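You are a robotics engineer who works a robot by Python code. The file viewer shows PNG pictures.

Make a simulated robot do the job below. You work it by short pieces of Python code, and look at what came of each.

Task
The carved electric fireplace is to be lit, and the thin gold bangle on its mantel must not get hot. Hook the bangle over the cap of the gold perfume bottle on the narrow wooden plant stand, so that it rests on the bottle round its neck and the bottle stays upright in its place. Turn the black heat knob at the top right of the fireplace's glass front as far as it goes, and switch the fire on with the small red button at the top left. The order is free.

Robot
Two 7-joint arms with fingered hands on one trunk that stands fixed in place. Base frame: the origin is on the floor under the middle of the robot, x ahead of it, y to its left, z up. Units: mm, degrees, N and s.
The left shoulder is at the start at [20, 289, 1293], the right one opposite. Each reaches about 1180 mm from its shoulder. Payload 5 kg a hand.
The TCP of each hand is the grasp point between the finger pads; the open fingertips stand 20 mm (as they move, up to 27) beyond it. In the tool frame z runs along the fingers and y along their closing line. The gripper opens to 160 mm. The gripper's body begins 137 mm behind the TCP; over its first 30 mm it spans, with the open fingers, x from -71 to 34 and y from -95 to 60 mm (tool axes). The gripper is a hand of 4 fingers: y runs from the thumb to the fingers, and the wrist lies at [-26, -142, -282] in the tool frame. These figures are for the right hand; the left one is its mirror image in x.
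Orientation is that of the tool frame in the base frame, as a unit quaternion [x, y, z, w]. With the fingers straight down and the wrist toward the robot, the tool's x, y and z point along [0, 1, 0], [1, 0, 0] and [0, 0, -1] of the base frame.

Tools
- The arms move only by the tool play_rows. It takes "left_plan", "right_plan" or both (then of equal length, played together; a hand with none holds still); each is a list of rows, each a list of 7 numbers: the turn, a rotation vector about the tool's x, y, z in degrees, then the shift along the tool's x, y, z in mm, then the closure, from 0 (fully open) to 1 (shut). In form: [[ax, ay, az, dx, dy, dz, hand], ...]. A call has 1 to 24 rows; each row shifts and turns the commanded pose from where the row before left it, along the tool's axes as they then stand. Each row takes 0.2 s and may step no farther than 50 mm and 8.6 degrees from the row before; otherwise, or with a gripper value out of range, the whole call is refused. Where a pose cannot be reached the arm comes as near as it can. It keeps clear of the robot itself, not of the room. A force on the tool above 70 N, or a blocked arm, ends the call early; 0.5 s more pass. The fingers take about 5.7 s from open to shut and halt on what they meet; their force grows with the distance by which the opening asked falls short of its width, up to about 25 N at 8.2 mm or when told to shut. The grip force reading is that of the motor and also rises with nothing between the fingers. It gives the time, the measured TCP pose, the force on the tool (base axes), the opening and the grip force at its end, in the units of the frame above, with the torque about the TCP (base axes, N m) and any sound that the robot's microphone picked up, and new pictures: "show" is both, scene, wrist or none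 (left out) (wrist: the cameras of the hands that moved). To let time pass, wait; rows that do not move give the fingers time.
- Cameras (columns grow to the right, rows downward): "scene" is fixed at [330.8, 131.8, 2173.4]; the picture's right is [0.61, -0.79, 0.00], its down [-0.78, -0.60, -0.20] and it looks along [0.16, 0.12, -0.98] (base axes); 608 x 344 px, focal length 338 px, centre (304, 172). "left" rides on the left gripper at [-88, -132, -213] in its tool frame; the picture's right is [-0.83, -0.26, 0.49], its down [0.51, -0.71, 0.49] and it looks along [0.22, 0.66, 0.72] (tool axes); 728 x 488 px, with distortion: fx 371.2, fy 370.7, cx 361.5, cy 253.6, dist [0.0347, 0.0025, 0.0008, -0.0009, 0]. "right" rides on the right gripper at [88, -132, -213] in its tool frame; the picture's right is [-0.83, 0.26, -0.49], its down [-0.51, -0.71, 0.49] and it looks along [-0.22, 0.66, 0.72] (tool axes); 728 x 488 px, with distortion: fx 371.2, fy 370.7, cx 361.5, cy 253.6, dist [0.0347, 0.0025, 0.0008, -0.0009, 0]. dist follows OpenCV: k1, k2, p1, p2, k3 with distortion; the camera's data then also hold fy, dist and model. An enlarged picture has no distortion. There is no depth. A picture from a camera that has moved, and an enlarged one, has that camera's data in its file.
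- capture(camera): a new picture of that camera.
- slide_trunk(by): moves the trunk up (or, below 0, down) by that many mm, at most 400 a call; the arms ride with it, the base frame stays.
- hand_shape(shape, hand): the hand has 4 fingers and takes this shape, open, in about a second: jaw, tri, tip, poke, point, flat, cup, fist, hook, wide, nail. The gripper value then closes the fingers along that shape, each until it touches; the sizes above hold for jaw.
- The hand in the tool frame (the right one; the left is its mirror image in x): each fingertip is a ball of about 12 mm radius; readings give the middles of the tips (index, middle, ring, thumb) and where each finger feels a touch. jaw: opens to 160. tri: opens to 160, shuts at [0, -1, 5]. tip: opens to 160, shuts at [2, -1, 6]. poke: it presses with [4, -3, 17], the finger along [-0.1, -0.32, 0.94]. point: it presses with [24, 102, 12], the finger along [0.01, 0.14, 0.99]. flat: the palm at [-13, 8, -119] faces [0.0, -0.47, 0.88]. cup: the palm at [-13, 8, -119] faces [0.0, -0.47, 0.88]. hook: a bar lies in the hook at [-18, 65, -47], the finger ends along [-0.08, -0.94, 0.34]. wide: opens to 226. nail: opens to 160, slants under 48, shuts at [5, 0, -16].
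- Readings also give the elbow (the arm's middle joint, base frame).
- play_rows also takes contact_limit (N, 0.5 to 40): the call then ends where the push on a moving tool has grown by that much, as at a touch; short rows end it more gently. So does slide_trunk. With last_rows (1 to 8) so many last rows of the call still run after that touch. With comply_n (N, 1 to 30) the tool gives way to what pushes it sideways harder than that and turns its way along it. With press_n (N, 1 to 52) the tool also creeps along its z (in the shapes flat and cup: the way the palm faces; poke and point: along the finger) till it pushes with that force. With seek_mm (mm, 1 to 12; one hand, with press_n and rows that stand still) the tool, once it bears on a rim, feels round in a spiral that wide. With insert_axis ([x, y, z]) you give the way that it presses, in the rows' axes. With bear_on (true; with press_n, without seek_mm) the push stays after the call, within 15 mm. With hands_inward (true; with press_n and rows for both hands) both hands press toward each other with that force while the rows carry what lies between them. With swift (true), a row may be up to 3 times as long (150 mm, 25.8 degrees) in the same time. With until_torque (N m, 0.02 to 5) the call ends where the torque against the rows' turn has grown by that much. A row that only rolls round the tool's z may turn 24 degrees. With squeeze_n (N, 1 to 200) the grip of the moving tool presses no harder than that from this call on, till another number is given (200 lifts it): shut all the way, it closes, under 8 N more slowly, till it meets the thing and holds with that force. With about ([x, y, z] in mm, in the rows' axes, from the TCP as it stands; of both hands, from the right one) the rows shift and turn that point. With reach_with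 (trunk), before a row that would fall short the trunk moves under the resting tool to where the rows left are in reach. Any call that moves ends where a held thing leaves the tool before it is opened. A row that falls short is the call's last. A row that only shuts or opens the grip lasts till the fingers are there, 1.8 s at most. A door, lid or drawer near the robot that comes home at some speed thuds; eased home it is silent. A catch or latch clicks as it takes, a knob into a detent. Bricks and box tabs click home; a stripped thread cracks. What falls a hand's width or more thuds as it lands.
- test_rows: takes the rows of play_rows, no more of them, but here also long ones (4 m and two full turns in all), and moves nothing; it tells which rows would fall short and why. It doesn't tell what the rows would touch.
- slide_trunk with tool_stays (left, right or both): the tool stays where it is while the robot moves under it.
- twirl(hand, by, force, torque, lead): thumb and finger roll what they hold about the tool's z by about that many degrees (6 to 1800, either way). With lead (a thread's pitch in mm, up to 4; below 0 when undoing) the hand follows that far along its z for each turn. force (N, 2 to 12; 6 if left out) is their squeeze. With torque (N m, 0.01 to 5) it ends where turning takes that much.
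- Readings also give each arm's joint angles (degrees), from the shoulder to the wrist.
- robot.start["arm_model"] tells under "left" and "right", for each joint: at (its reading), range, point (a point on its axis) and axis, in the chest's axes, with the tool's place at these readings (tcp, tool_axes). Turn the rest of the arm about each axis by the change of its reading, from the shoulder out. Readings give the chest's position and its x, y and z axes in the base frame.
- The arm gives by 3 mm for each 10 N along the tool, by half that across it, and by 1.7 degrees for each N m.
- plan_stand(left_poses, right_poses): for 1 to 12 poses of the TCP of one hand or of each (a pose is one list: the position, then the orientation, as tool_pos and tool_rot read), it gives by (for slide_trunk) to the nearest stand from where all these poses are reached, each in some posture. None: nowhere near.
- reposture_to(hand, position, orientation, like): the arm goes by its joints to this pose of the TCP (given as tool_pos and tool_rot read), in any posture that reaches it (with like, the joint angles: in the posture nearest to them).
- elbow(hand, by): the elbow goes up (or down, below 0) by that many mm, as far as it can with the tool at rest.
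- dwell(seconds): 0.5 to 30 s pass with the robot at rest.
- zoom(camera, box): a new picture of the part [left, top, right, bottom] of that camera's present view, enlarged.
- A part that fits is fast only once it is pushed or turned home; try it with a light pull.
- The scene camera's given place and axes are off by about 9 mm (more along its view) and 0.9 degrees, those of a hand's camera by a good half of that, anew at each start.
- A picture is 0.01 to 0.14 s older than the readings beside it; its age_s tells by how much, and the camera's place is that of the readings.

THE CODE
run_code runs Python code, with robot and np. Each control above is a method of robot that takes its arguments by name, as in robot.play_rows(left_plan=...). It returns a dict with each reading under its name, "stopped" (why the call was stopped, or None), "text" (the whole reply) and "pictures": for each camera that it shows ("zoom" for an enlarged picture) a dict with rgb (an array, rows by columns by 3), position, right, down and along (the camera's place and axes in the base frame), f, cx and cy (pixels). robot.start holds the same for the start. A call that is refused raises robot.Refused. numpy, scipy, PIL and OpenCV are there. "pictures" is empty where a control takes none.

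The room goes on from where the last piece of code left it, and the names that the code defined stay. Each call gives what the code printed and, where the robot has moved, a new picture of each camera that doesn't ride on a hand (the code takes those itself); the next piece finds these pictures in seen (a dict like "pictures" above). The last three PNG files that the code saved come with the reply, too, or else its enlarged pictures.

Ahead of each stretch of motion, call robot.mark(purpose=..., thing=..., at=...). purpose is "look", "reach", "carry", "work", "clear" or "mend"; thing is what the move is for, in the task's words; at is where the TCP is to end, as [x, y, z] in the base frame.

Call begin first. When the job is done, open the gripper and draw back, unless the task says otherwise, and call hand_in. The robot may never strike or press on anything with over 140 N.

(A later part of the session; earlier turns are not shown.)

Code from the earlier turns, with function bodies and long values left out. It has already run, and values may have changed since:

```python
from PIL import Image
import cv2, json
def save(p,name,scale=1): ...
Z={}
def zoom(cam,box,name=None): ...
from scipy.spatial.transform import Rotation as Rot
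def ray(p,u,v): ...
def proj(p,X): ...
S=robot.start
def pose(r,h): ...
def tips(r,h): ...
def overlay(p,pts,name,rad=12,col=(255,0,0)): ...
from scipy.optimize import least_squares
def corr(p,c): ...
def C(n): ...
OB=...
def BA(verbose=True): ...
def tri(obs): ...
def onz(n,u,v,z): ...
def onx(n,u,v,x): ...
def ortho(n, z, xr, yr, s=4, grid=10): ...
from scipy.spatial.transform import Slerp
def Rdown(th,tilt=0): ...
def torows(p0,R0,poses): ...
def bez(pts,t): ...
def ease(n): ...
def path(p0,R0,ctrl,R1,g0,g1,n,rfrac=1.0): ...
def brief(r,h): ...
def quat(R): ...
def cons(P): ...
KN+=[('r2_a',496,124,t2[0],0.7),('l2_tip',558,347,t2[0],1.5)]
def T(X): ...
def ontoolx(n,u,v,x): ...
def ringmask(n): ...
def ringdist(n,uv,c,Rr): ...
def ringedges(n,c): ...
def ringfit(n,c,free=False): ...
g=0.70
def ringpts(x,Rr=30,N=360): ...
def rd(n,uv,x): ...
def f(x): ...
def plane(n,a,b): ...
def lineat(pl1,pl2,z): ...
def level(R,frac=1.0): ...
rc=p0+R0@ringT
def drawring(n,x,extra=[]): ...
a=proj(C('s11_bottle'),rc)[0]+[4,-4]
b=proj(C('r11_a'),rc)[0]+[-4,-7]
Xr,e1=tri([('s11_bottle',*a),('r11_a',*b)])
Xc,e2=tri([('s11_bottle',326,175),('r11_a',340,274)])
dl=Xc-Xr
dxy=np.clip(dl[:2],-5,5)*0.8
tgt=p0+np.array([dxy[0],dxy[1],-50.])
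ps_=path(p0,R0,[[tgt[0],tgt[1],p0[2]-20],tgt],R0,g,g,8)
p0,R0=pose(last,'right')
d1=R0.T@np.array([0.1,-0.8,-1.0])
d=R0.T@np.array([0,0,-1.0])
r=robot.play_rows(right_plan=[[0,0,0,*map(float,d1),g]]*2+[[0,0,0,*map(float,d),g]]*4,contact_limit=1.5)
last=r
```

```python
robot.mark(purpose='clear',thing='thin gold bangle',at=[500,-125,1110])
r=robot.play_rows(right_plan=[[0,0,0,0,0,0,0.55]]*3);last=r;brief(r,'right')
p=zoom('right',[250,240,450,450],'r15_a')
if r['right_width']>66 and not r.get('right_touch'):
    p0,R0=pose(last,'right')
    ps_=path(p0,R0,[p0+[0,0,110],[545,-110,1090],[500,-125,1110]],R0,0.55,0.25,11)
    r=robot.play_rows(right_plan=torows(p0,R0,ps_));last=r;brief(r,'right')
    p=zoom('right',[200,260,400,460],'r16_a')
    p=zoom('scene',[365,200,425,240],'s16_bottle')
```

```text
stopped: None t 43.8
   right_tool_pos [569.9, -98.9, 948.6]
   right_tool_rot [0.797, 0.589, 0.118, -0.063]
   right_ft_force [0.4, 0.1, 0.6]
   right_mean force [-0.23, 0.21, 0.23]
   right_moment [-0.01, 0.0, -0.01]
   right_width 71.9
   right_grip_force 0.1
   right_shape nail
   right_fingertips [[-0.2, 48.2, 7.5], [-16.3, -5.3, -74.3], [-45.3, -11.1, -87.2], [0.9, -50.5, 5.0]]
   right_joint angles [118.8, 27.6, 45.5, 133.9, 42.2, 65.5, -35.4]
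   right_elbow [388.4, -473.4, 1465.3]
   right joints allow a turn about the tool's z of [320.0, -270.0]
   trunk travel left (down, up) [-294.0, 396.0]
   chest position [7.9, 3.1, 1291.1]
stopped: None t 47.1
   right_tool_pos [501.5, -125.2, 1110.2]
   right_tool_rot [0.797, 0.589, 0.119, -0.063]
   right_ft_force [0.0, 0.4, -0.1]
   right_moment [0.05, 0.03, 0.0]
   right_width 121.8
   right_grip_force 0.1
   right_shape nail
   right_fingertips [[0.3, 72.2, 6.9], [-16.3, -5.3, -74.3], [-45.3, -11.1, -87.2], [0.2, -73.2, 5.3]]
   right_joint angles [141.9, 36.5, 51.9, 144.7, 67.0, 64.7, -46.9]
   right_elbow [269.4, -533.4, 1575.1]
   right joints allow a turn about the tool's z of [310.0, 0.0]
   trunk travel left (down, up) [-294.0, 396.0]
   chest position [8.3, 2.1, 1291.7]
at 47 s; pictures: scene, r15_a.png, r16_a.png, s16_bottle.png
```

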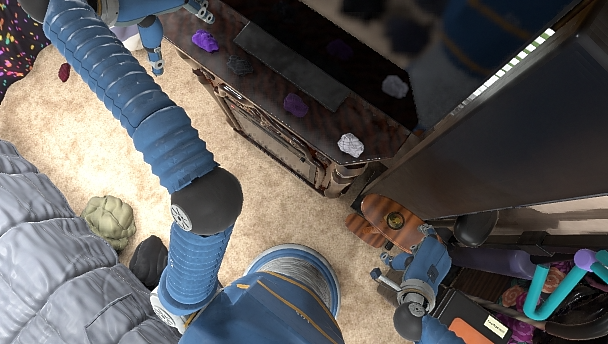

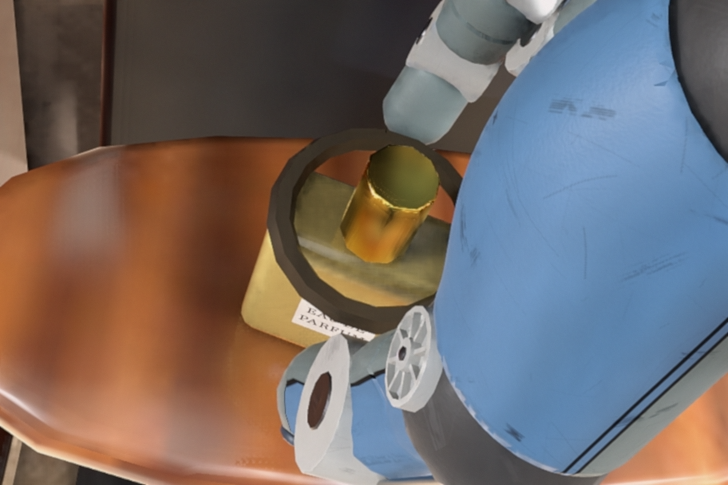

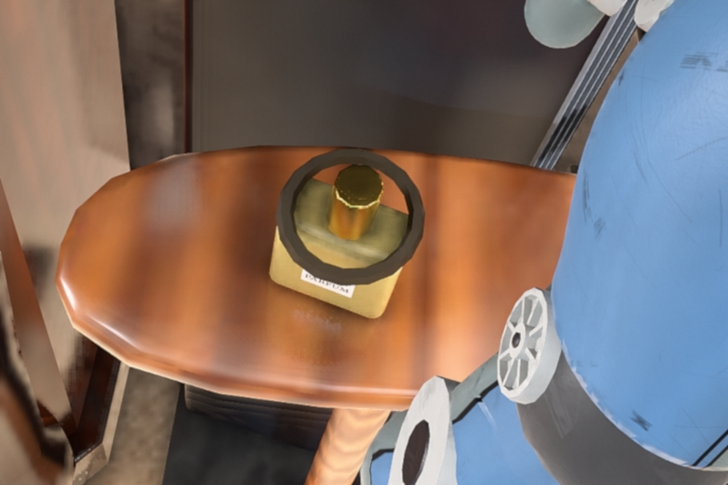

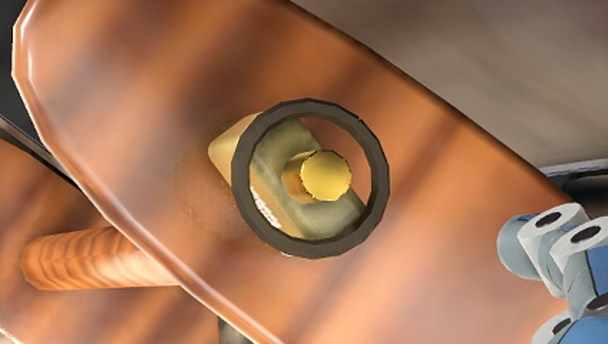

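```python
def front(n,x,yr,zr,s=4,grid=10):
    zs=np.arange(zr[1],zr[0],-1/s);ys=np.arange(yr[1],yr[0],-1/s)
    Zz,Y=np.meshgrid(zs,ys,indexing='ij')
    p=C(n);uv=proj(p,np.stack([np.full(Y.size,x),Y.ravel(),Zz.ravel()],1)).reshape(*Y.shape,2).astype(np.float32)
    im=cv2.remap(np.array(p['rgb']).astype(np.uint8),uv[...,0]-.5,uv[...,1]-.5,cv2.INTER_LINEAR);o=im.copy()
    for z in np.arange(np.ceil(zr[0]/grid)*grid,zr[1],grid):
        r_=int((zr[1]-z)*s);cv2.line(o,(0,r_),(im.shape[1],r_),(0,255,0),1)
        if z%(2*grid)==0:
            for I in (im,o): cv2.putText(I,str(int(z)),(2,r_),0,0.35,(0,0,255))
    for y in np.arange(np.ceil(yr[0]/grid)*grid,yr[1],grid):
        c=int((yr[1]-y)*s);cv2.line(o,(c,0),(c,im.shape[0]),(0,255,0),1)
        if y%(2*grid)==0:
            for I in (im,o): cv2.putText(I,str(int(y)),(c,10),0,0.35,(0,0,255))
    return cv2.addWeighted(im,0.8,o,0.2,0)
Image.fromarray(np.vstack([np.hstack([front(n,x,(295,405),(625,725),4) for n in ('r_knob','l_knob','r2_knob')]) for x in (610,589.5)])).save('o1.png')
print('tube bottom',tri([('r_low',347,355),('l_knob',447,402),('r2_knob',503,452)]))
print('tube elbow',tri([('r_knob',570,250),('l_knob',590,25),('s_knob',300,190)]))
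print('tube elbow2',tri([('r_knob',470,185),('l_knob',480,60),('s_knob',225,130),('r2_knob',575,280)]))
AM=S['arm_model']
def fk(h,q,full=False):
    m=AM[h];R=np.eye(3);t=np.zeros(3);pts=[]
    for a,p,q0,qi in zip(m['axis'],m['point'],m['at'],q):
        p=np.array(p);pts.append(R@p+t);Ri=Rot.from_rotvec(np.array(a)/np.linalg.norm(a)*np.radians(qi-q0)).as_matrix()
        t=t+R@(p-Ri@p);R=R@Ri
    Rc=np.array(last['chest axes']).T;pc=np.array(last['chest position'])
    out=(Rc@(R@np.array(m['tcp'])+t)+pc,Rc@R@np.array(m['tool_axes']).T)
    return out+((np.array(pts)@Rc.T+pc,) if full else ())
def ik(h,p,R,q0):
    rg=np.array(AM[h]['range']);mid=rg.mean(1);hw=(rg[:,1]-rg[:,0])/2
    def f(q):
        a,b=fk(h,q);return np.r_[a-p,300*Rot.from_matrix(R.T@b).as_rotvec(),0.05*(q-q0),0.6*((q-mid)/hw)**3]
    s=least_squares(f,np.clip(q0,rg[:,0]+.1,rg[:,1]-.1),bounds=(rg[:,0],rg[:,1]),max_nfev=40);return s.x,np.linalg.norm(s.fun[:6])
print(fk('left',last['left_joint angles'])[0],last['left_tool_pos'])
def Rfwd(phi):  # tool z along +x; tool y at phi degrees clockwise from up, seen from the robot
    a=np.radians(phi);y=np.array([0,-np.sin(a),np.cos(a)]);z=np.array([1.,0,0]);return np.stack([np.cross(y,z),y,z],1)
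pl0,Rl0=pose(last,'left')
K=np.array([586,350,671.])
for phi in (-180,-150,-120,-90,-60,0,60,90,120):
    ps_=[(np.array([420,600,1250.]),Slerp([0,1],Rot.from_matrix([Rl0,Rfwd(phi)]))(0.3).as_matrix(),.3),(np.array([440,430,850.]),Slerp([0,1],Rot.from_matrix([Rl0,Rfwd(phi)]))(0.8).as_matrix(),.5),(K-[70,0,0],Rfwd(phi),.6),(K,Rfwd(phi),.6)]+[(K,Rfwd(phi+d),.6) for d in (60,120,150,180)]
    print(phi,robot.test_rows(left_plan=torows(pl0,Rl0,ps_))['text'].split('\n')[0])
```

```text
tube bottom (array([601.98, 247.99, 159.82]), [2.0, 0.5, 2.3])
tube elbow (array([601.41, 261.57, 766.25]), [2.5, 1.2, 2.8])
tube elbow2 (array([598.52, 306.84, 791.21]), [1.5, 2.0, 2.5, 4.6])
[ 520.65  656.77 1433.69] [526.7, 660.1, 1428.2]
-180 left hand would fall short: row 8 (row 8: the arm would meet the robot's body; short by 0.0 mm and 15.0 degrees; another posture of the arm reaches the last pose; with reach_with the robot looks for a place from which the rows are in reach)
-150 left hand would fall short: row 2, 3, 7, 8 (row 2: joint 4 at its end (1 is at the shoulder); short by 261.0 mm and 48.0 degrees; another posture of the arm reaches the last pose; with reach_with the robot looks for a place from which the rows are in reach)
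-120 left hand would fall short: row 2, 3, 4, 5 (row 2: joint 4 at its end (1 is at the shoulder); short by 313.0 mm and 50.0 degrees; another posture of the arm reaches the last pose; with reach_with the robot looks for a place from which the rows are in reach)
-90 left hand would fall short: row 2, 3, 4, 5 (row 2: joint 4 at its end (1 is at the shoulder); short by 339.0 mm and 47.0 degrees; another posture of the arm reaches the last pose; with reach_with the robot looks for a place from which the rows are in reach)
-60 left hand would fall short: row 2, 3, 4 (row 2: joint 4 at its end (1 is at the shoulder); short by 351.0 mm and 43.0 degrees; another posture of the arm reaches the last pose; with reach_with the robot looks for a place from which the rows are in reach)
0 left hand would fall short: row 2, 3 (row 2: joint 4 at its end (1 is at the shoulder); short by 359.0 mm and 37.0 degrees; another posture of the arm reaches the last pose; with reach_with the robot looks for a place from which the rows are in reach)
60 left hand would fall short: row 2, 3, 7, 8 (row 2: joint 4 at its end (1 is at the shoulder); short by 357.0 mm and 43.0 degrees; another posture of the arm reaches the last pose; with reach_with the robot looks for a place from which the rows are in reach)
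90 left hand would fall short: row 2, 3, 4, 6, 7, 8 (row 2: joint 4 at its end (1 is at the shoulder); short by 359.0 mm and 50.0 degrees; another posture of the arm reaches the last pose; with reach_with the robot looks for a place from which the rows are in reach)
120 left hand would fall short: row 2, 3, 4, 5, 6, 7 (row 2: joint 4 at its end (1 is at the shoulder); short by 360.0 mm and 57.0 degrees; another posture of the arm reaches the last pose; with reach_with the robot looks for a place from which the rows are in reach)
at 47 s; pictures: scene, o1.png
```

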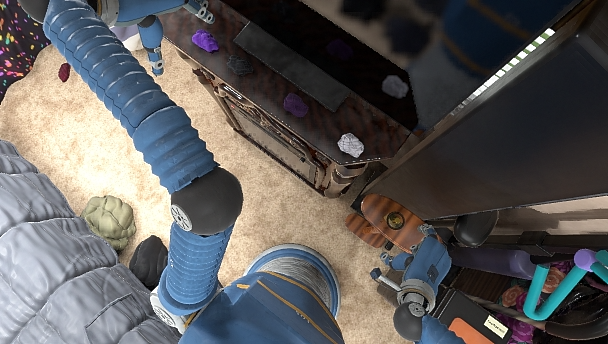

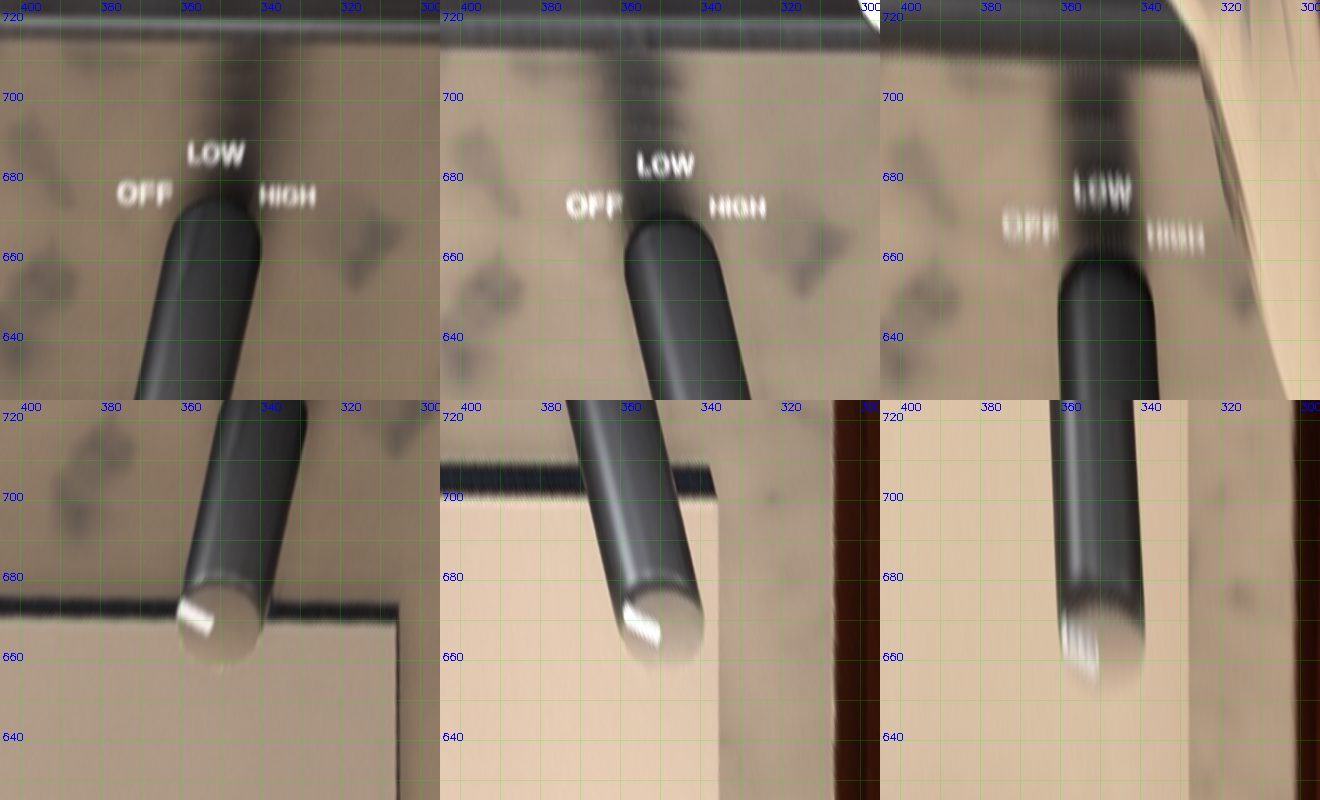

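```python
q0=np.array(last['left_joint angles'])
K=np.array([586,350,669.])
def follow(h,q,ps_):
    Q=[];E_=[]
    for p,R,_ in ps_:
        q,e=ik(h,p,R,q);Q.append(q);E_.append(e)
    return np.array(Q),np.array(E_)
for phi in (179,-179,-150,-120,-90,-60,90,120,150):
    ps_=path(pl0,Rl0,[[430,600,1250],[400,350,669],K-[70,0,0]],Rfwd(phi),0,.6,16,0.9)+[(K,Rfwd(phi+d),.6) for d in (0,20,40,60,80,100,120,140)]
    Q,E_=follow('left',q0,ps_)
    print(phi,'err',E_.max().round(1),'travel',np.abs(np.diff(np.vstack([q0,Q]),axis=0)).sum().round());
    for i in (16,19,22): print('    ',Q[i].round(),'elbow',fk('left',Q[i],True)[2][3].round(),'wrist',fk('left',Q[i],True)[2][5].round())
    print('   ',robot.test_rows(left_plan=torows(pl0,Rl0,ps_))['text'].replace('\n',' | '))
for uv in [(0,140),(70,200),(120,270),(170,330)]: print('bed',onz('s0',*uv,600),onz('s0',*uv,750))
```

```text
179 err 191.5 travel 1433.0
     [  77.  -20.  -23.  109.    7.   79. -151.] elbow [ 427.  145. 1164.] wrist [304. 326. 812.]
     [  59.  -23.  -43.   99.   27.   80. -172.] elbow [ 369.  135. 1054.] wrist [280. 405. 753.]
     [  -7.  -23. -147.   98.   42.    4. -172.] elbow [ -2. 131. 873.] wrist [334. 347. 763.]
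    left hand would fall short: row 7, 8, 9, 10, 11, 12, 13, 14, 15, 16, 17, 18, 19, 20, 21, 22, 23, 24 (row 7: joint 2, 4 at its end (1 is at the shoulder); short by 48.0 mm and 11.0 degrees; another posture of the arm reaches the last pose; with reach_with the robot looks for a place from which the rows are in reach) | left fingertips at the last pose, as now bent (base frame): [[591.0, 400.0, 747.0], [592.0, 424.0, 728.0], [586.0, 446.0, 709.0], [589.0, 288.0, 601.0]]
-179 err 0.0 travel 895.0
     [ 75.  34.  27. 108. -18.  73. 146.] elbow [ 380.  525. 1164.] wrist [304. 321. 811.]
     [ 66.  13.  24.  92.  16. 103. 104.] elbow [ 408.  373. 1082.] wrist [304. 213. 715.]
     [ 51.  -8.  -7.  61.  47. 115.  73.] elbow [343. 230. 985.] wrist [304. 242. 573.]
    every row is in reach | left fingertips at the last pose, as now bent (base frame): [[591.0, 397.0, 748.0], [592.0, 421.0, 730.0], [586.0, 444.0, 713.0], [589.0, 290.0, 598.0]]
-150 err 16.9 travel 988.0
     [ 65.  32.  39. 104.  -6.  88. 113.] elbow [ 365.  505. 1104.] wrist [304. 256. 779.]
     [ 57.  10.  26.  78.  15. 115.  80.] elbow [ 374.  354. 1024.] wrist [304. 208. 643.]
     [ 39. -13. -35.  49.  63. 115.  53.] elbow [278. 206. 935.] wrist [304. 302. 532.]
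    left hand would fall short: row 8, 9, 10, 11, 12, 13 (row 8: joint 4 at its end (1 is at the shoulder); short by 36.0 mm and 7.0 degrees; another posture of the arm reaches the last pose; with reach_with the robot looks for a place from which the rows are in reach) | left fingertips at the last pose, as now bent (base frame): [[591.0, 353.0, 762.0], [592.0, 383.0, 758.0], [586.0, 412.0, 754.0], [589.0, 332.0, 579.0]]
-120 err 26.0 travel 972.0
     [ 44.  34.  64.  92. -20. 101.  73.] elbow [ 279.  513. 1003.] wrist [304. 213. 717.]
     [ 31.  25.  70.  62. -46. 115.  28.] elbow [229. 444. 927.] wrist [304. 240. 575.]
     [ 29.  26.  65.  45. -74. 115. -17.] elbow [212. 455. 923.] wrist [304. 376. 527.]
    left hand would fall short: row 7, 8, 9, 10, 11, 12, 13, 14, 15, 16 (row 7: joint 4 at its end (1 is at the shoulder); short by 17.0 mm and 3.0 degrees; another posture of the arm reaches the last pose; with reach_with the robot looks for a place from which the rows are in reach) | left fingertips at the last pose, as now bent (base frame): [[591.0, 307.0, 752.0], [592.0, 335.0, 763.0], [586.0, 362.0, 774.0], [589.0, 381.0, 583.0]]
-90 err 27.2 travel 1068.0
     [ 23.  31.  91.  78. -49. 103.  40.] elbow [179. 486. 923.] wrist [304. 208. 643.]
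     [ 26.  24.  77.  49. -67. 113.   6.] elbow [197. 438. 909.] wrist [304. 302. 532.]
     [ 34.  33.  59.  53. -88. 108. -46.] elbow [224. 510. 960.] wrist [304. 444. 559.]
    left hand would fall short: row 7, 8, 9, 10, 11, 12, 13, 14, 15, 16 (row 7: joint 4 at its end (1 is at the shoulder); short by 42.0 mm and 7.0 degrees; another posture of the arm reaches the last pose; with reach_with the robot looks for a place from which the rows are in reach) | left fingertips at the last pose, as now bent (base frame): [[590.0, 271.0, 721.0], [591.0, 290.0, 744.0], [585.0, 308.0, 767.0], [589.0, 419.0, 611.0]]
-60 err 20.1 travel 1165.0
     [ 17.  26.  98.  62. -70. 104.  21.] elbow [151. 452. 896.] wrist [304. 240. 575.]
     [ 22.  28.  85.  45. -91. 108. -18.] elbow [174. 464. 910.] wrist [304. 376. 527.]
     [  32.   46.   73.   67. -109.   85.  -73.] elbow [ 191.  588. 1006.] wrist [304. 487. 621.]
    left hand would fall short: row 7, 8, 9, 10, 11, 12, 13, 14, 15 (row 7: joint 4 at its end (1 is at the shoulder); short by 54.0 mm and 8.0 degrees; another posture of the arm reaches the last pose; with reach_with the robot looks for a place from which the rows are in reach) | left fingertips at the last pose, as now bent (base frame): [[590.0, 257.0, 676.0], [591.0, 262.0, 705.0], [585.0, 266.0, 734.0], [589.0, 441.0, 655.0]]
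90 err 139.4 travel 1057.0
     [  67.   28.    7.   83.  -67.   99. -100.] elbow [ 372.  494. 1104.] wrist [304. 492. 695.]
     [  81.   13.   -4.  106.  -31.   82. -153.] elbow [ 447.  390. 1194.] wrist [304. 398. 806.]
     [  73.  -23.  -25.  106.   22.   75. -172.] elbow [ 411.  126. 1141.] wrist [298. 313. 789.]
    left hand would fall short: row 7, 8, 9, 10, 11, 12, 13, 14, 23, 24 (row 7: joint 4 at its end (1 is at the shoulder); short by 57.0 mm and 9.0 degrees; another posture of the arm reaches the last pose; with reach_with the robot looks for a place from which the rows are in reach) | left fingertips at the last pose, as now bent (base frame): [[591.0, 426.0, 621.0], [592.0, 407.0, 597.0], [586.0, 389.0, 574.0], [589.0, 277.0, 730.0]]
120 err 179.4 travel 1271.0
     [  76.   18.   -5.   97.  -50.   92. -124.] elbow [ 426.  428. 1158.] wrist [304. 460. 763.]
     [  81.   -4.   -8.  108.   -0.   80. -171.] elbow [ 457.  259. 1191.] wrist [304. 324. 811.]
     [  58.  -23.  -44.   99.   27.   80. -172.] elbow [ 366.  135. 1049.] wrist [280. 410. 751.]
    left hand would fall short: row 7, 8, 9, 10, 11, 12, 13, 14, 15, 16, 17, 18, 22, 23, 24 (row 7: joint 4 at its end (1 is at the shoulder); short by 57.0 mm and 10.0 degrees; another posture of the arm reaches the last pose; with reach_with the robot looks for a place from which the rows are in reach) | left fingertips at the last pose, as now bent (base frame): [[591.0, 440.0, 666.0], [592.0, 436.0, 636.0], [586.0, 432.0, 607.0], [589.0, 257.0, 687.0]]
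150 err 171.4 travel 1255.0
     [  80.    1.  -14.  106.  -23.   88. -141.] elbow [ 455.  303. 1179.] wrist [304. 398. 806.]
     [  73.  -23.  -25.  106.   22.   75. -172.] elbow [ 411.  126. 1141.] wrist [298. 313. 789.]
     [ -10.  -23. -147.   96.   67.    8. -172.] elbow [-21. 131. 875.] wrist [308. 342. 738.]
    left hand would fall short: row 7, 8, 9, 10, 11, 12, 13, 14, 15, 16, 17, 18, 19, 20, 21, 22, 23, 24 (row 7: joint 4 at its end (1 is at the shoulder); short by 56.0 mm and 11.0 degrees; another posture of the arm reaches the last pose; with reach_with the robot looks for a place from which the rows are in reach) | left fingertips at the last pose, as now bent (base frame): [[591.0, 431.0, 712.0], [592.0, 442.0, 684.0], [586.0, 453.0, 657.0], [589.0, 261.0, 639.0]]
bed [-194.5  1605.65  600.  ] [-144.85 1466.9   750.  ]
bed [-201.87 1124.5   600.  ] [-151.53 1031.13  750.  ]
bed [-296.28  718.23  600.  ] [-237.03  663.19  750.  ]
bed [-352.83  368.35  600.  ] [-288.25  346.31  750.  ]
at 47 s; pictures: scene
```

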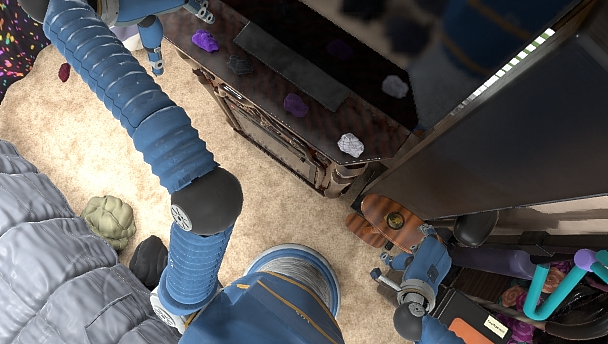

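```python
robot.mark(purpose='reach',thing='small red button',at=[590,770,670])
r=robot.hand_shape(shape='poke',hand='left');last=r;brief(r,'left')
fd=np.array([0.1,-0.32,0.94]);fd/=np.linalg.norm(fd);pk=np.array([-4,-3,17.])
ax=np.cross(fd,[0,0,1]);Ral=Rot.from_rotvec(ax/np.linalg.norm(ax)*np.arcsin(np.linalg.norm(ax))).as_matrix()
Bt=np.array([605.5,770,671.])
pl0,Rl0=pose(last,'left');q0=np.array(last['left_joint angles'])
box=np.array([[x,y,z] for x in(-39,80) for y in(-89,67) for z in(-206,17)]+[[-88,-132,-213]])
for phi in (-140,-155,-170):
    Rb=Rfwd(phi)@Ral;pre=Bt-[60,0,0]-Rb@pk
    ps_=path(pl0,Rl0,[[330,720,1330],[340,800,720],pre],Rb,0,0,24,1.0)
    rows=torows(pl0,Rl0,ps_);A=np.array(rows)
    Q,E_=follow('left',q0,ps_)
    print(phi,np.linalg.norm(A[:,:3],axis=1).max(),np.linalg.norm(A[:,3:6],axis=1).max(),E_.max(),Q[-1])
    print([(int(p[2]),int((box@R.T+p)[:,0].max())) for p,R,_ in ps_])
    print(robot.test_rows(left_plan=rows)['text'])
```

```text
stopped: None t 48.7
   left_tool_pos [527.3, 660.9, 1428.4]
   left_tool_rot [0.707, 0.707, -0.002, -0.002]
   left_ft_force [-0.8, -0.2, -0.4]
   left_moment [-0.03, -0.01, -0.01]
   left_width 0.0
   left_grip_force 0.1
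   left_shape poke
   left_fingertips [[-3.6, 12.9, 7.9], [16.1, -5.9, -69.7], [44.7, -11.2, -76.5], [-69.0, 55.8, -46.9]]
   left_joint angles [145.7, -4.8, -82.7, 85.4, -109.1, 86.0, 101.2]
   left_elbow [277.1, 286.1, 1658.5]
   trunk travel left (down, up) [-294.0, 396.0]
   chest position [8.2, 2.0, 1291.7]
-140 8.054397385557158 43.161225350682265 0.02660499626182662 [165.76 119.8  -26.7   94.28 -16.82  53.39  55.15]
[(1424, 587), (1415, 575), (1398, 559), (1373, 540), (1337, 521), (1299, 505), (1259, 491), (1218, 480), (1176, 470), (1134, 461), (1091, 453), (1048, 447), (1006, 441), (963, 438), (920, 435), (878, 435), (836, 441), (795, 458), (755, 478), (719, 502), (693, 526), (678, 550), (671, 571), (669, 581)]
every row is in reach
left fingertips at the last pose, as now bent (base frame): [[535.0, 774.0, 662.0], [469.0, 726.0, 676.0], [468.0, 698.0, 664.0], [463.0, 833.0, 682.0]]
-155 8.482441882114662 43.096057943279376 0.03478025568221425 [ 89.61  60.79  12.04  96.63 -10.73  46.96 122.76]
[(1424, 587), (1415, 575), (1398, 559), (1373, 540), (1337, 521), (1299, 505), (1259, 491), (1218, 480), (1176, 470), (1134, 461), (1092, 453), (1049, 446), (1006, 441), (964, 436), (921, 434), (879, 433), (837, 446), (796, 462), (756, 482), (720, 505), (695, 527), (680, 551), (673, 571), (670, 581)]
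every row is in reach
left fingertips at the last pose, as now bent (base frame): [[535.0, 771.0, 661.0], [469.0, 729.0, 687.0], [467.0, 699.0, 682.0], [463.0, 834.0, 665.0]]
-170 8.916447223163237 43.03133935294777 0.013331831999483327 [ 98.97  59.74  -0.18  95.07 -29.27  32.91 150.21]
[(1424, 588), (1415, 575), (1398, 559), (1373, 540), (1337, 521), (1299, 505), (1259, 491), (1218, 480), (1177, 469), (1135, 460), (1092, 452), (1050, 445), (1007, 439), (964, 435), (922, 432), (880, 437), (838, 451), (797, 467), (758, 485), (721, 508), (696, 529), (681, 551), (674, 571), (672, 581)]
every row is in reach
left fingertips at the last pose, as now bent (base frame): [[535.0, 768.0, 660.0], [469.0, 734.0, 696.0], [467.0, 703.0, 699.0], [463.0, 829.0, 648.0]]
at 49 s; pictures: scene
```

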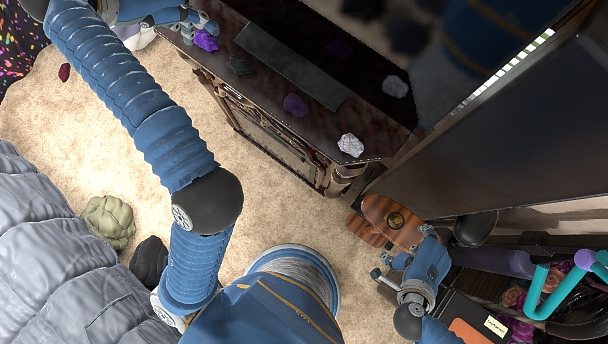

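```python
Rb=Rfwd(-155)@Ral;pre=Bt-[60,0,0]-Rb@pk
ps_=path(pl0,Rl0,[[330,720,1330],[340,800,720],pre],Rb,0,0,24,1.0)
r=robot.play_rows(left_plan=torows(pl0,Rl0,ps_));last=r;brief(r,'left');print(tips(r,'left'),r['right_tool_pos'])
Z['l20']=robot.capture(camera='left')['pictures']['left'];save(Z['l20'],'l20.png')
print(proj(C('l20'),Bt),proj(C('l20'),tips(r,'left')[0]))
p=zoom('scene',[195,80,275,140],'s20_button')
```

```text
stopped: None t 55.0
   left_tool_pos [531.1, 762.1, 670.0]
   left_tool_rot [-0.489, 0.618, -0.259, 0.558]
   left_ft_force [-1.0, 0.0, -0.1]
   left_moment [0.01, -0.06, -0.01]
   left_width 0.0
   left_grip_force 0.1
   left_shape poke
   left_fingertips [[-2.9, 15.2, 9.3], [16.7, -5.9, -73.0], [45.2, -11.1, -86.9], [-69.6, 57.0, -48.8]]
   left_joint angles [87.5, 64.8, 18.0, 97.5, -10.7, 47.3, 116.9]
   left_elbow [217.7, 688.6, 1254.7]
   left joints allow a turn about the tool's z of [350.0, -30.0]
   trunk travel left (down, up) [-294.0, 396.0]
   chest position [6.1, 4.3, 1293.7]
[[534.78 772.68 655.84]
 [465.78 728.41 685.54]
 [457.2  697.78 680.97]
 [460.01 835.38 662.85]] [501.2, -125.9, 1109.0]
[[409.52 384.7 ]] [[363.36 317.61]]
at 55 s; pictures: scene, l20.png, s20_button.png
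```

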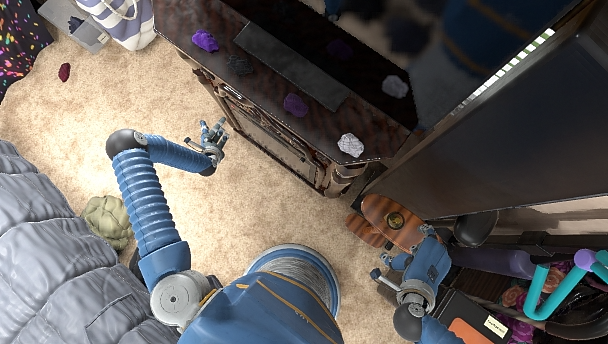

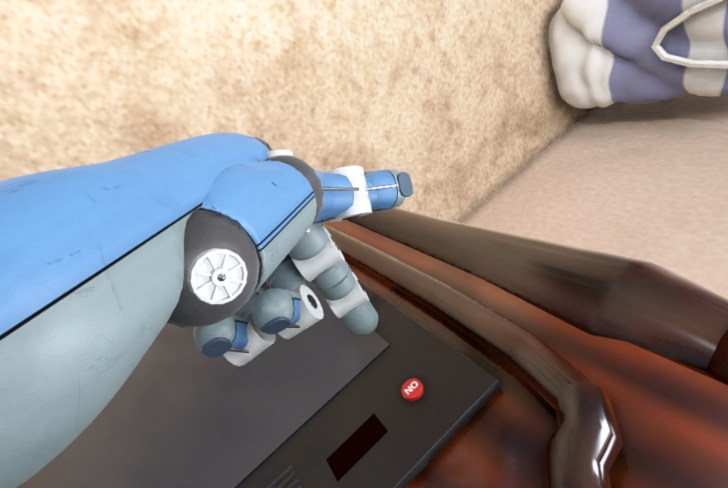

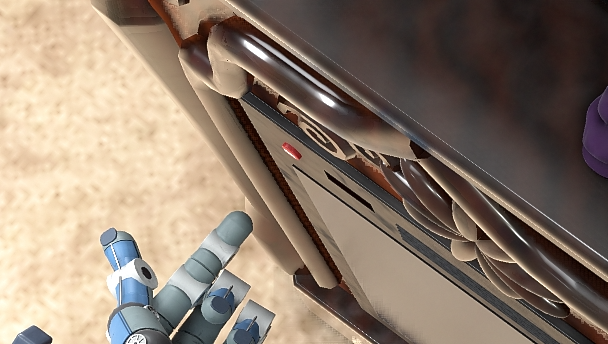

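```python
p=zoom('left',[300,270,460,420],'l20_a')
p=zoom('left',[310,370,510,488],'l20_b')
tp=tips(last,'left')
print(proj(C('l20_a'),tp[0]),proj(C('s20_button'),tp[0]))
```

```text
[[309.88 155.1 ]] [[238.79 224.6 ]]
at 55 s; pictures: l20_a.png, l20_b.png
```

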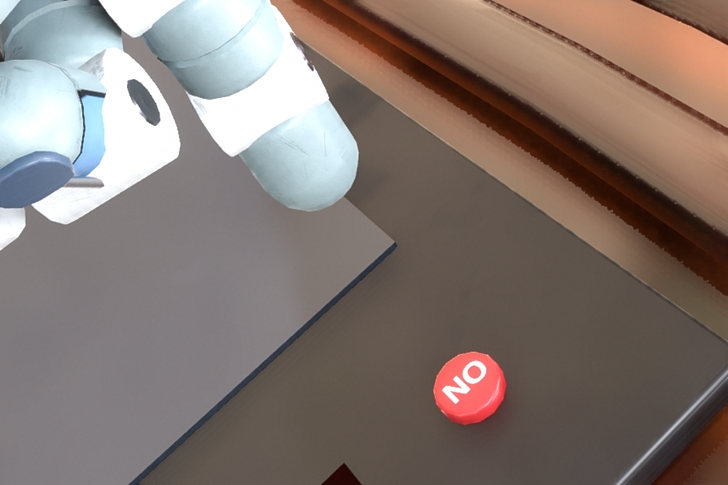

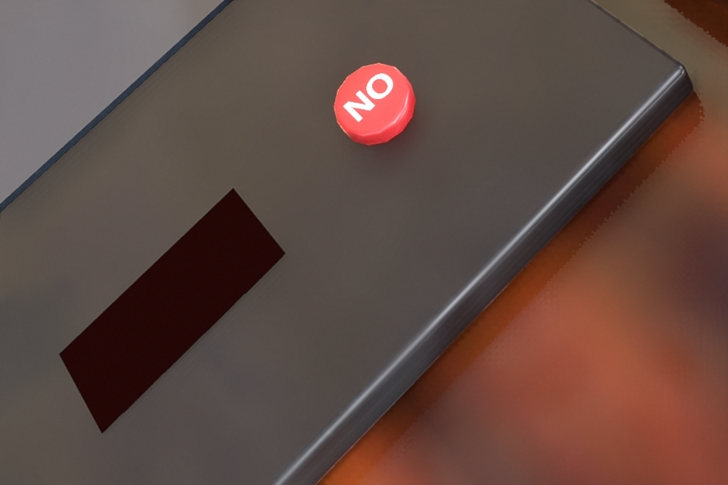

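```python
OB['button'].append(('l20_a',467,384))
OB['glassTL'].append(('l20_a',397,246))
OB['dispL'].append(('l20_b',285,254))
OB['dispR'].append(('l20_b',59,354))
OB['cap']+=[('r11_a',340,274),('r12_a',392,201)]
KN+=[('l20_a',308,160,tp[0],0.8),('s20_button',237,227,tp[0],1.5)]
P,SD=BA()
print({k:SD[k] for k in ['button','knobface']})
print('tip',tp[0],onx('l20_a',308,160,tp[0][0]),tri([('l20_a',308,160),('s20_button',237,227)]))
print('button',onx('l20_a',467,384,P['button'][0]),tri([('l20_a',467,384),('s20_button',291,152)]),'dia',72/Z['l20_a']['f']*((P['button']-Z['l20_a']['position'])@Z['l20_a']['along']))
print('dip',tri([('l20_a',258,97),('s20_button',216,249)]))
```

```text
tvR [ 680.64  287.73 1209.59] [np.float64(0.3), np.float64(0.5), np.float64(0.5), np.float64(0.4)]
tvL [ 682.03  681.59 1210.29] [np.float64(0.7), np.float64(0.3)]
knobface [590.42 350.31 673.96] [np.float64(0.3), np.float64(0.6), np.float64(0.3), np.float64(0.4)]
glassTR [609.61 314.89 619.39] [np.float64(0.9), np.float64(1.1), np.float64(0.5), np.float64(0.6)]
glassBR [609.21 314.02 186.43] [np.float64(0.3), np.float64(1.7), np.float64(1.9)]
frameBR [611.82 279.55 138.61] [np.float64(1.0), np.float64(0.9), np.float64(1.5), np.float64(1.6)]
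frameBL [611.06 818.84 138.7 ] [np.float64(0.4)]
glassTL [609.72 784.71 619.22] [np.float64(0.4), np.float64(0.1), np.float64(0.1)]
button [607.09 770.02 674.37] [np.float64(0.6), np.float64(0.3), np.float64(0.0)]
mantelcorner [ 559.36  179.59 1207.96] [np.float64(0.4), np.float64(0.2)]
cap [572.59 -93.74 973.7 ] [np.float64(0.1), np.float64(2.6), np.float64(0.2), np.float64(2.4), np.float64(1.4)]
seam [ 659.92  276.3  1210.41] [np.float64(0.4), np.float64(0.8), np.float64(0.6), np.float64(0.4)]
dispL [610.07 734.5  685.03] [np.float64(1.2), np.float64(0.3), np.float64(0.2)]
dispR [609.74 684.95 663.69] [np.float64(1.5), np.float64(0.3), np.float64(0.4)]
ventR [609.74 439.88 684.54] [np.float64(0.1), np.float64(0.8), np.float64(0.6)]
r_tips [ 0.99 -0.08]
r_tips [ 0.33 -0.28]
l_tips [-0.76  1.41]
l_tips [-0.85  0.02]
s_ltips [-0.82  0.66]
s_ltips [-1.29 -0.73]
r2_a [-0.62  0.07]
l2_tip [-0.37  2.39]
l20_a [-0.27 -0.97]
s20_button [ 0.58 -1.22]
{'s': array([ -0.55,  -0.08,   0.62,  -2.22,  -5.63, -12.16]), 'r': array([ 0.32,  0.42,  0.34,  1.62, -0.54, -1.81]), 'l': array([ 0.64, -0.12,  0.14, -0.2 ,  0.96, -7.19])} cost 63.28150562405521
{'button': array([1.22, 0.56, 1.52]), 'knobface': array([1.03, 0.64, 2.17])}
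tip [534.78 772.68 655.84] [534.78 772.14 657.32] (array([533.29, 771.48, 658.83]), [0.5, 0.5])
button [607.09 770.06 674.4 ] (array([607.93, 770.25, 673.76]), [0.1, 0.1]) dia 17.596010804482262
dip (array([507.25, 770.11, 664.85]), [0.2, 0.2])
at 55 s; pictures: none, as the robot has not moved
```

```python
p0,R0=pose(last,'left')
tgt=p0+np.array([587-534.8,-2.1,17.0])
robot.mark(purpose='reach',thing='small red button',at=[float(v) for v in tgt.round()])
ps_=path(p0,R0,[tgt-[30,0,0],tgt],R0,0,0,6)
r=robot.play_rows(left_plan=torows(p0,R0,ps_));last=r;print(r['stopped'],tips(r,'left')[0],r['left_ft_force'])
p=zoom('left',[300,270,460,420],'l21_a')
p0,R0=pose(last,'left')
robot.mark(purpose='work',thing='small red button',at=[float(v) for v in (tgt+[12,0,0]).round()])
d=R0.T@np.array([1.,0,0])
rows=[[0,0,0,*map(float,d*2),0]]*9+[[0,0,0,*map(float,-d*8),0],[0,0,0,*map(float,-d*14),0]]
r=robot.play_rows(left_plan=rows,contact_limit=7,last_rows=2);last=r;print(r['text'])
Z['l22']=robot.capture(camera='left')['pictures']['left'];save(Z['l22'],'l22.png')
```

```text
None [587.36 770.79 671.81] [0.3, -1.3, 0.4]
time: 61.2
left_tool_pos: [582.5, 758.9, 688.6]
left_tool_rot: [-0.489, 0.618, -0.261, 0.557]
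left_ft_force: [-1.0, -0.3, -0.1]
left_moment: [0.0, 0.02, 0.01]
left_width: 0.0
left_grip_force: 0.0
left_shape: poke
left_fingertips: [[-4.1, 7.3, 5.8], [16.7, -5.9, -73.0], [45.2, -11.1, -86.9], [-70.4, 56.4, -48.7]]
left_joint angles: [91.2, 62.3, 18.3, 95.5, -4.8, 44.1, 113.2]
left_elbow: [238.8, 679.8, 1265.6]
right_tool_pos: [501.6, -125.8, 1108.8]
right_tool_rot: [0.797, 0.589, 0.119, -0.063]
right_ft_force: [0.2, -0.2, 0.6]
right_moment: [-0.01, 0.02, 0.0]
right_width: 121.8
right_grip_force: 0.1
right_shape: nail
right_fingertips: [[0.3, 72.2, 6.9], [-16.3, -5.3, -74.3], [-45.3, -11.1, -87.2], [0.2, -73.2, 5.3]]
right_joint angles: [141.8, 36.8, 51.7, 144.8, 66.6, 64.6, -46.8]
right_elbow: [269.2, -535.5, 1569.7]
left joints allow a turn about the tool's z of: [350.0, -40.0]
a touch in row 10; it went on from row 11
trunk travel left (down, up): [-295.0, 395.0]
chest position: [7.1, 2.9, 1292.8]
chest axes: [[1.0, -0.0003, -0.0054], [0.0003, 1.0, -0.0027], [0.0055, 0.0027, 1.0]]
heard: click
at 61 s; pictures: scene, l21_a.png, l22.png
```

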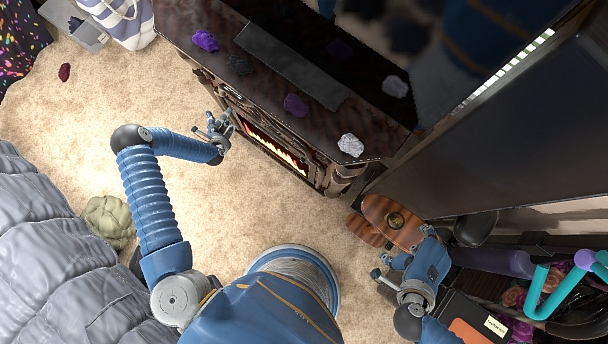

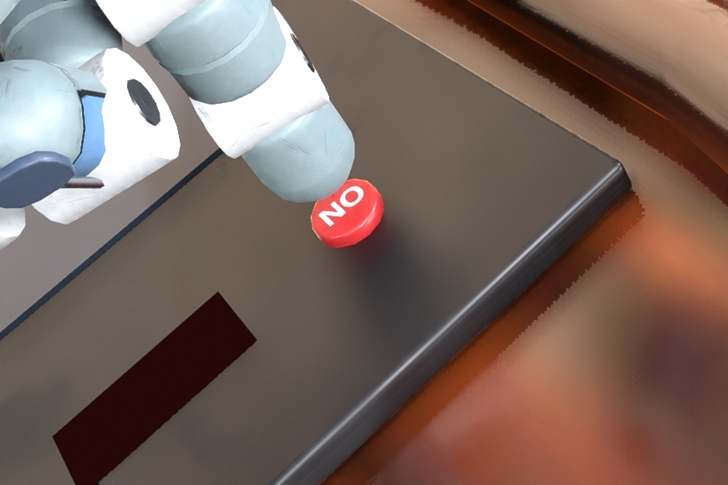

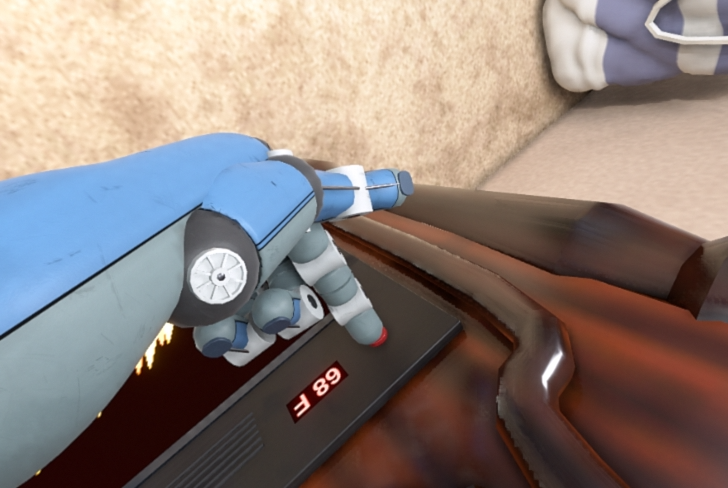

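```python
p0,R0=pose(last,'left');q0=np.array(last['left_joint angles'])
K=np.array([587,350.3,673.5])
for phi in (-200,-190,-180):
    ps_=path(p0,R0,[[480,740,688],[500,350,674],K-[50,0,0]],Rfwd(phi),0,0,14,1.0)+[(K,Rfwd(phi+d),0) for d in (0,20,40,60,80,100,120,140)]
    Q,E_=follow('left',q0,ps_);print(phi,E_.max().round(1),Q[14].round(),Q[-2].round())
    print(robot.test_rows(left_plan=torows(p0,R0,ps_))['text'])
```

```text
-200 0.1 [ 65.  52.  45. 108. -38.  55. 154.] [ 57.   2.  13.  73.  29. 115.  81.]
every row is in reach
left fingertips at the last pose, as now bent (base frame): [[594.0, 355.0, 680.0], [515.0, 353.0, 657.0], [501.0, 363.0, 629.0], [539.0, 364.0, 763.0]]
-190 0.1 [ 66.  48.  43. 109. -29.  61. 143.] [ 55.  -4.   3.  68.  39. 115.  78.]
every row is in reach
left fingertips at the last pose, as now bent (base frame): [[594.0, 353.0, 681.0], [515.0, 356.0, 658.0], [501.0, 371.0, 632.0], [539.0, 348.0, 765.0]]
-180 0.1 [ 67.  45.  42. 109. -22.  68. 133.] [ 52.  -8.  -6.  63.  46. 115.  73.]
every row is in reach
left fingertips at the last pose, as now bent (base frame): [[594.0, 352.0, 681.0], [515.0, 359.0, 659.0], [501.0, 378.0, 636.0], [539.0, 333.0, 763.0]]
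at 61 s; pictures: scene
```

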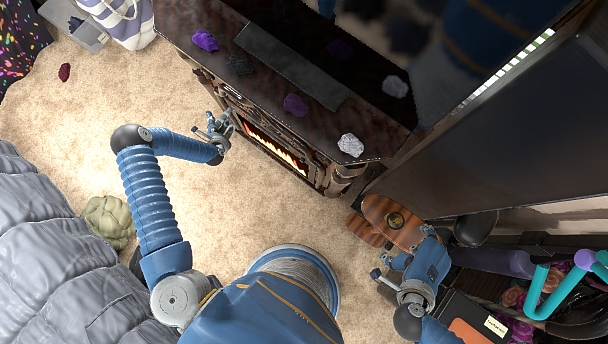

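```python
Rk=Rfwd(-195)
robot.mark(purpose='clear',thing='small red button',at=[515,700,685])
Rm=Slerp([0,1],Rot.from_matrix([R0,Rk]))(0.2).as_matrix()
ps_=path(p0,R0,[[520,758,688],[515,700,685]],Rm,0,0,5)
r=robot.play_rows(left_plan=torows(p0,R0,ps_));print(r['stopped'])
robot.mark(purpose='reach',thing='black heat knob',at=[587,350,674])
r=robot.hand_shape(shape='tip',hand='left');last=r;print(r['stopped'],r['left_fingertips'])
p0,R0=pose(last,'left')
ps_=path(p0,R0,[[505,450,677],[505,351,674],K-[40,0,0]],Rk,0,0.75,19)
ps_=[(p,R,min(0.75,0.04*(i+1))) for i,(p,R,_) in enumerate(ps_)]
r=robot.play_rows(left_plan=torows(p0,R0,ps_));last=r;brief(r,'left');tp=tips(r,'left');print(tp)
Z['l23']=robot.capture(camera='left')['pictures']['left'];save(Z['l23'],'l23.png')
p=zoom('left',[290,270,470,430],'l23_a')
p=zoom('scene',[270,145,340,195],'s23_knob')
```

```text
None
None [[5.7, 90.4, 3.6], [16.7, -5.9, -73.0], [45.2, -11.1, -86.9], [-91.4, 16.1, -23.8]]
stopped: None t 68.4
   left_tool_pos [542.2, 348.4, 674.2]
   left_tool_rot [0.563, -0.432, 0.561, -0.426]
   left_ft_force [-0.2, 0.5, -0.5]
   left_moment [0.02, 0.0, 0.04]
   left_width 40.5
   left_grip_force 0.0
   left_shape tip
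   left_fingertips [[-0.9, 32.1, 5.5], [16.3, -5.8, -74.4], [45.2, -11.1, -86.9], [0.3, -32.1, 4.3]]
   left_joint angles [65.2, 50.9, 40.0, 113.3, -36.3, 63.4, 148.6]
   left_elbow [280.1, 622.8, 1141.7]
   left joints allow a turn about the tool's z of [150.0, -20.0]
   trunk travel left (down, up) [-295.0, 395.0]
   chest position [6.3, 1.9, 1292.7]
[[547.43 340.78 642.96]
 [467.8  334.58 684.64]
 [455.27 308.16 697.47]
 [546.77 356.55 705.21]]
at 68 s; pictures: scene, l23.png, l23_a.png, s23_knob.png
```

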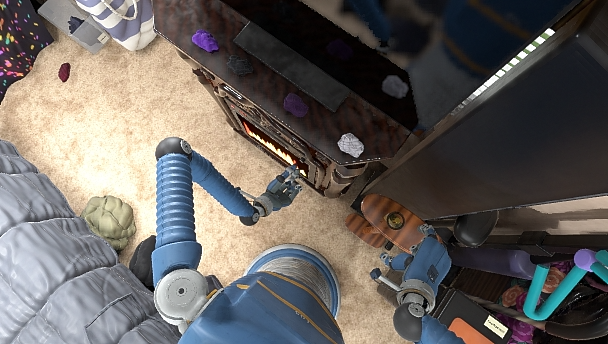

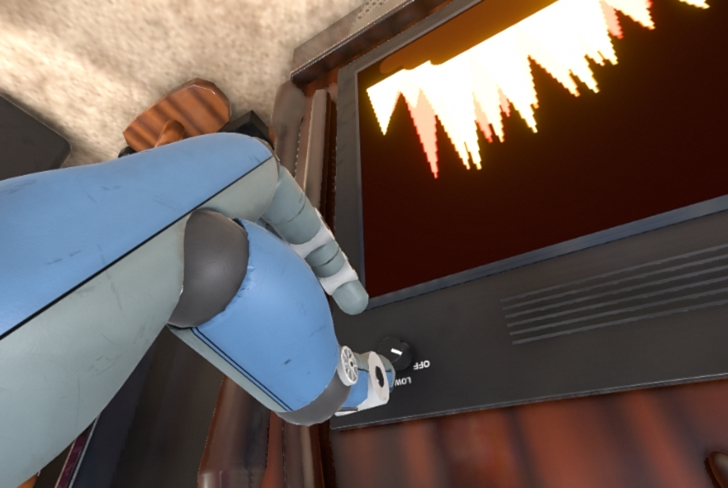

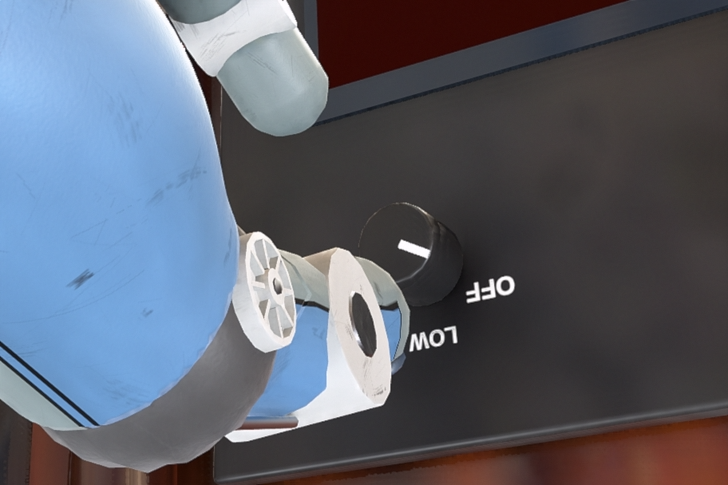

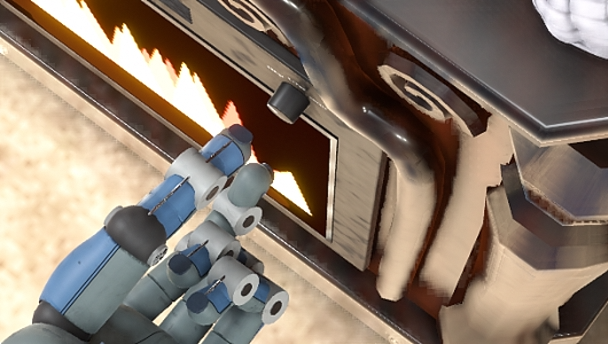

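```python
print('knob',tri([('l23_a',396,243),('s23_knob',279,113)]),onx('l23_a',396,243,590.4))
print('OFF',tri([('l23_a',490,290),('r_knob',331,204),('l_knob',266,214),('r2_knob',311,249)]))
print('tip',tp[0],tri([('l23_a',282,90),('s23_knob',256,179)]),onx('l23_a',282,90,tp[0][0]))
overlay(C('l23_a'),tp[[0,3]],'o1.png');overlay(C('s23_knob'),tp[[0,3]],'o2.png')
im=np.hstack([front('l23_a',x,(315,385),(640,710),7) for x in (590.4,609.6)])
Image.fromarray(np.clip((im/255.)**0.6*300,0,255).astype(np.uint8)).save('o3.png')
```

```text
knob (array([591.  , 351.79, 670.67]), [0.4, 0.4]) [590.4  352.53 671.11]
OFF (array([610.12, 368.7 , 681.64]), [1.1, 0.7, 1.2, 0.5])
tip [547.43 340.78 642.96] (array([550.45, 341.13, 640.52]), [0.6, 0.6]) [547.43 343.56 642.8 ]
at 68 s; pictures: o1.png, o2.png, o3.png
```

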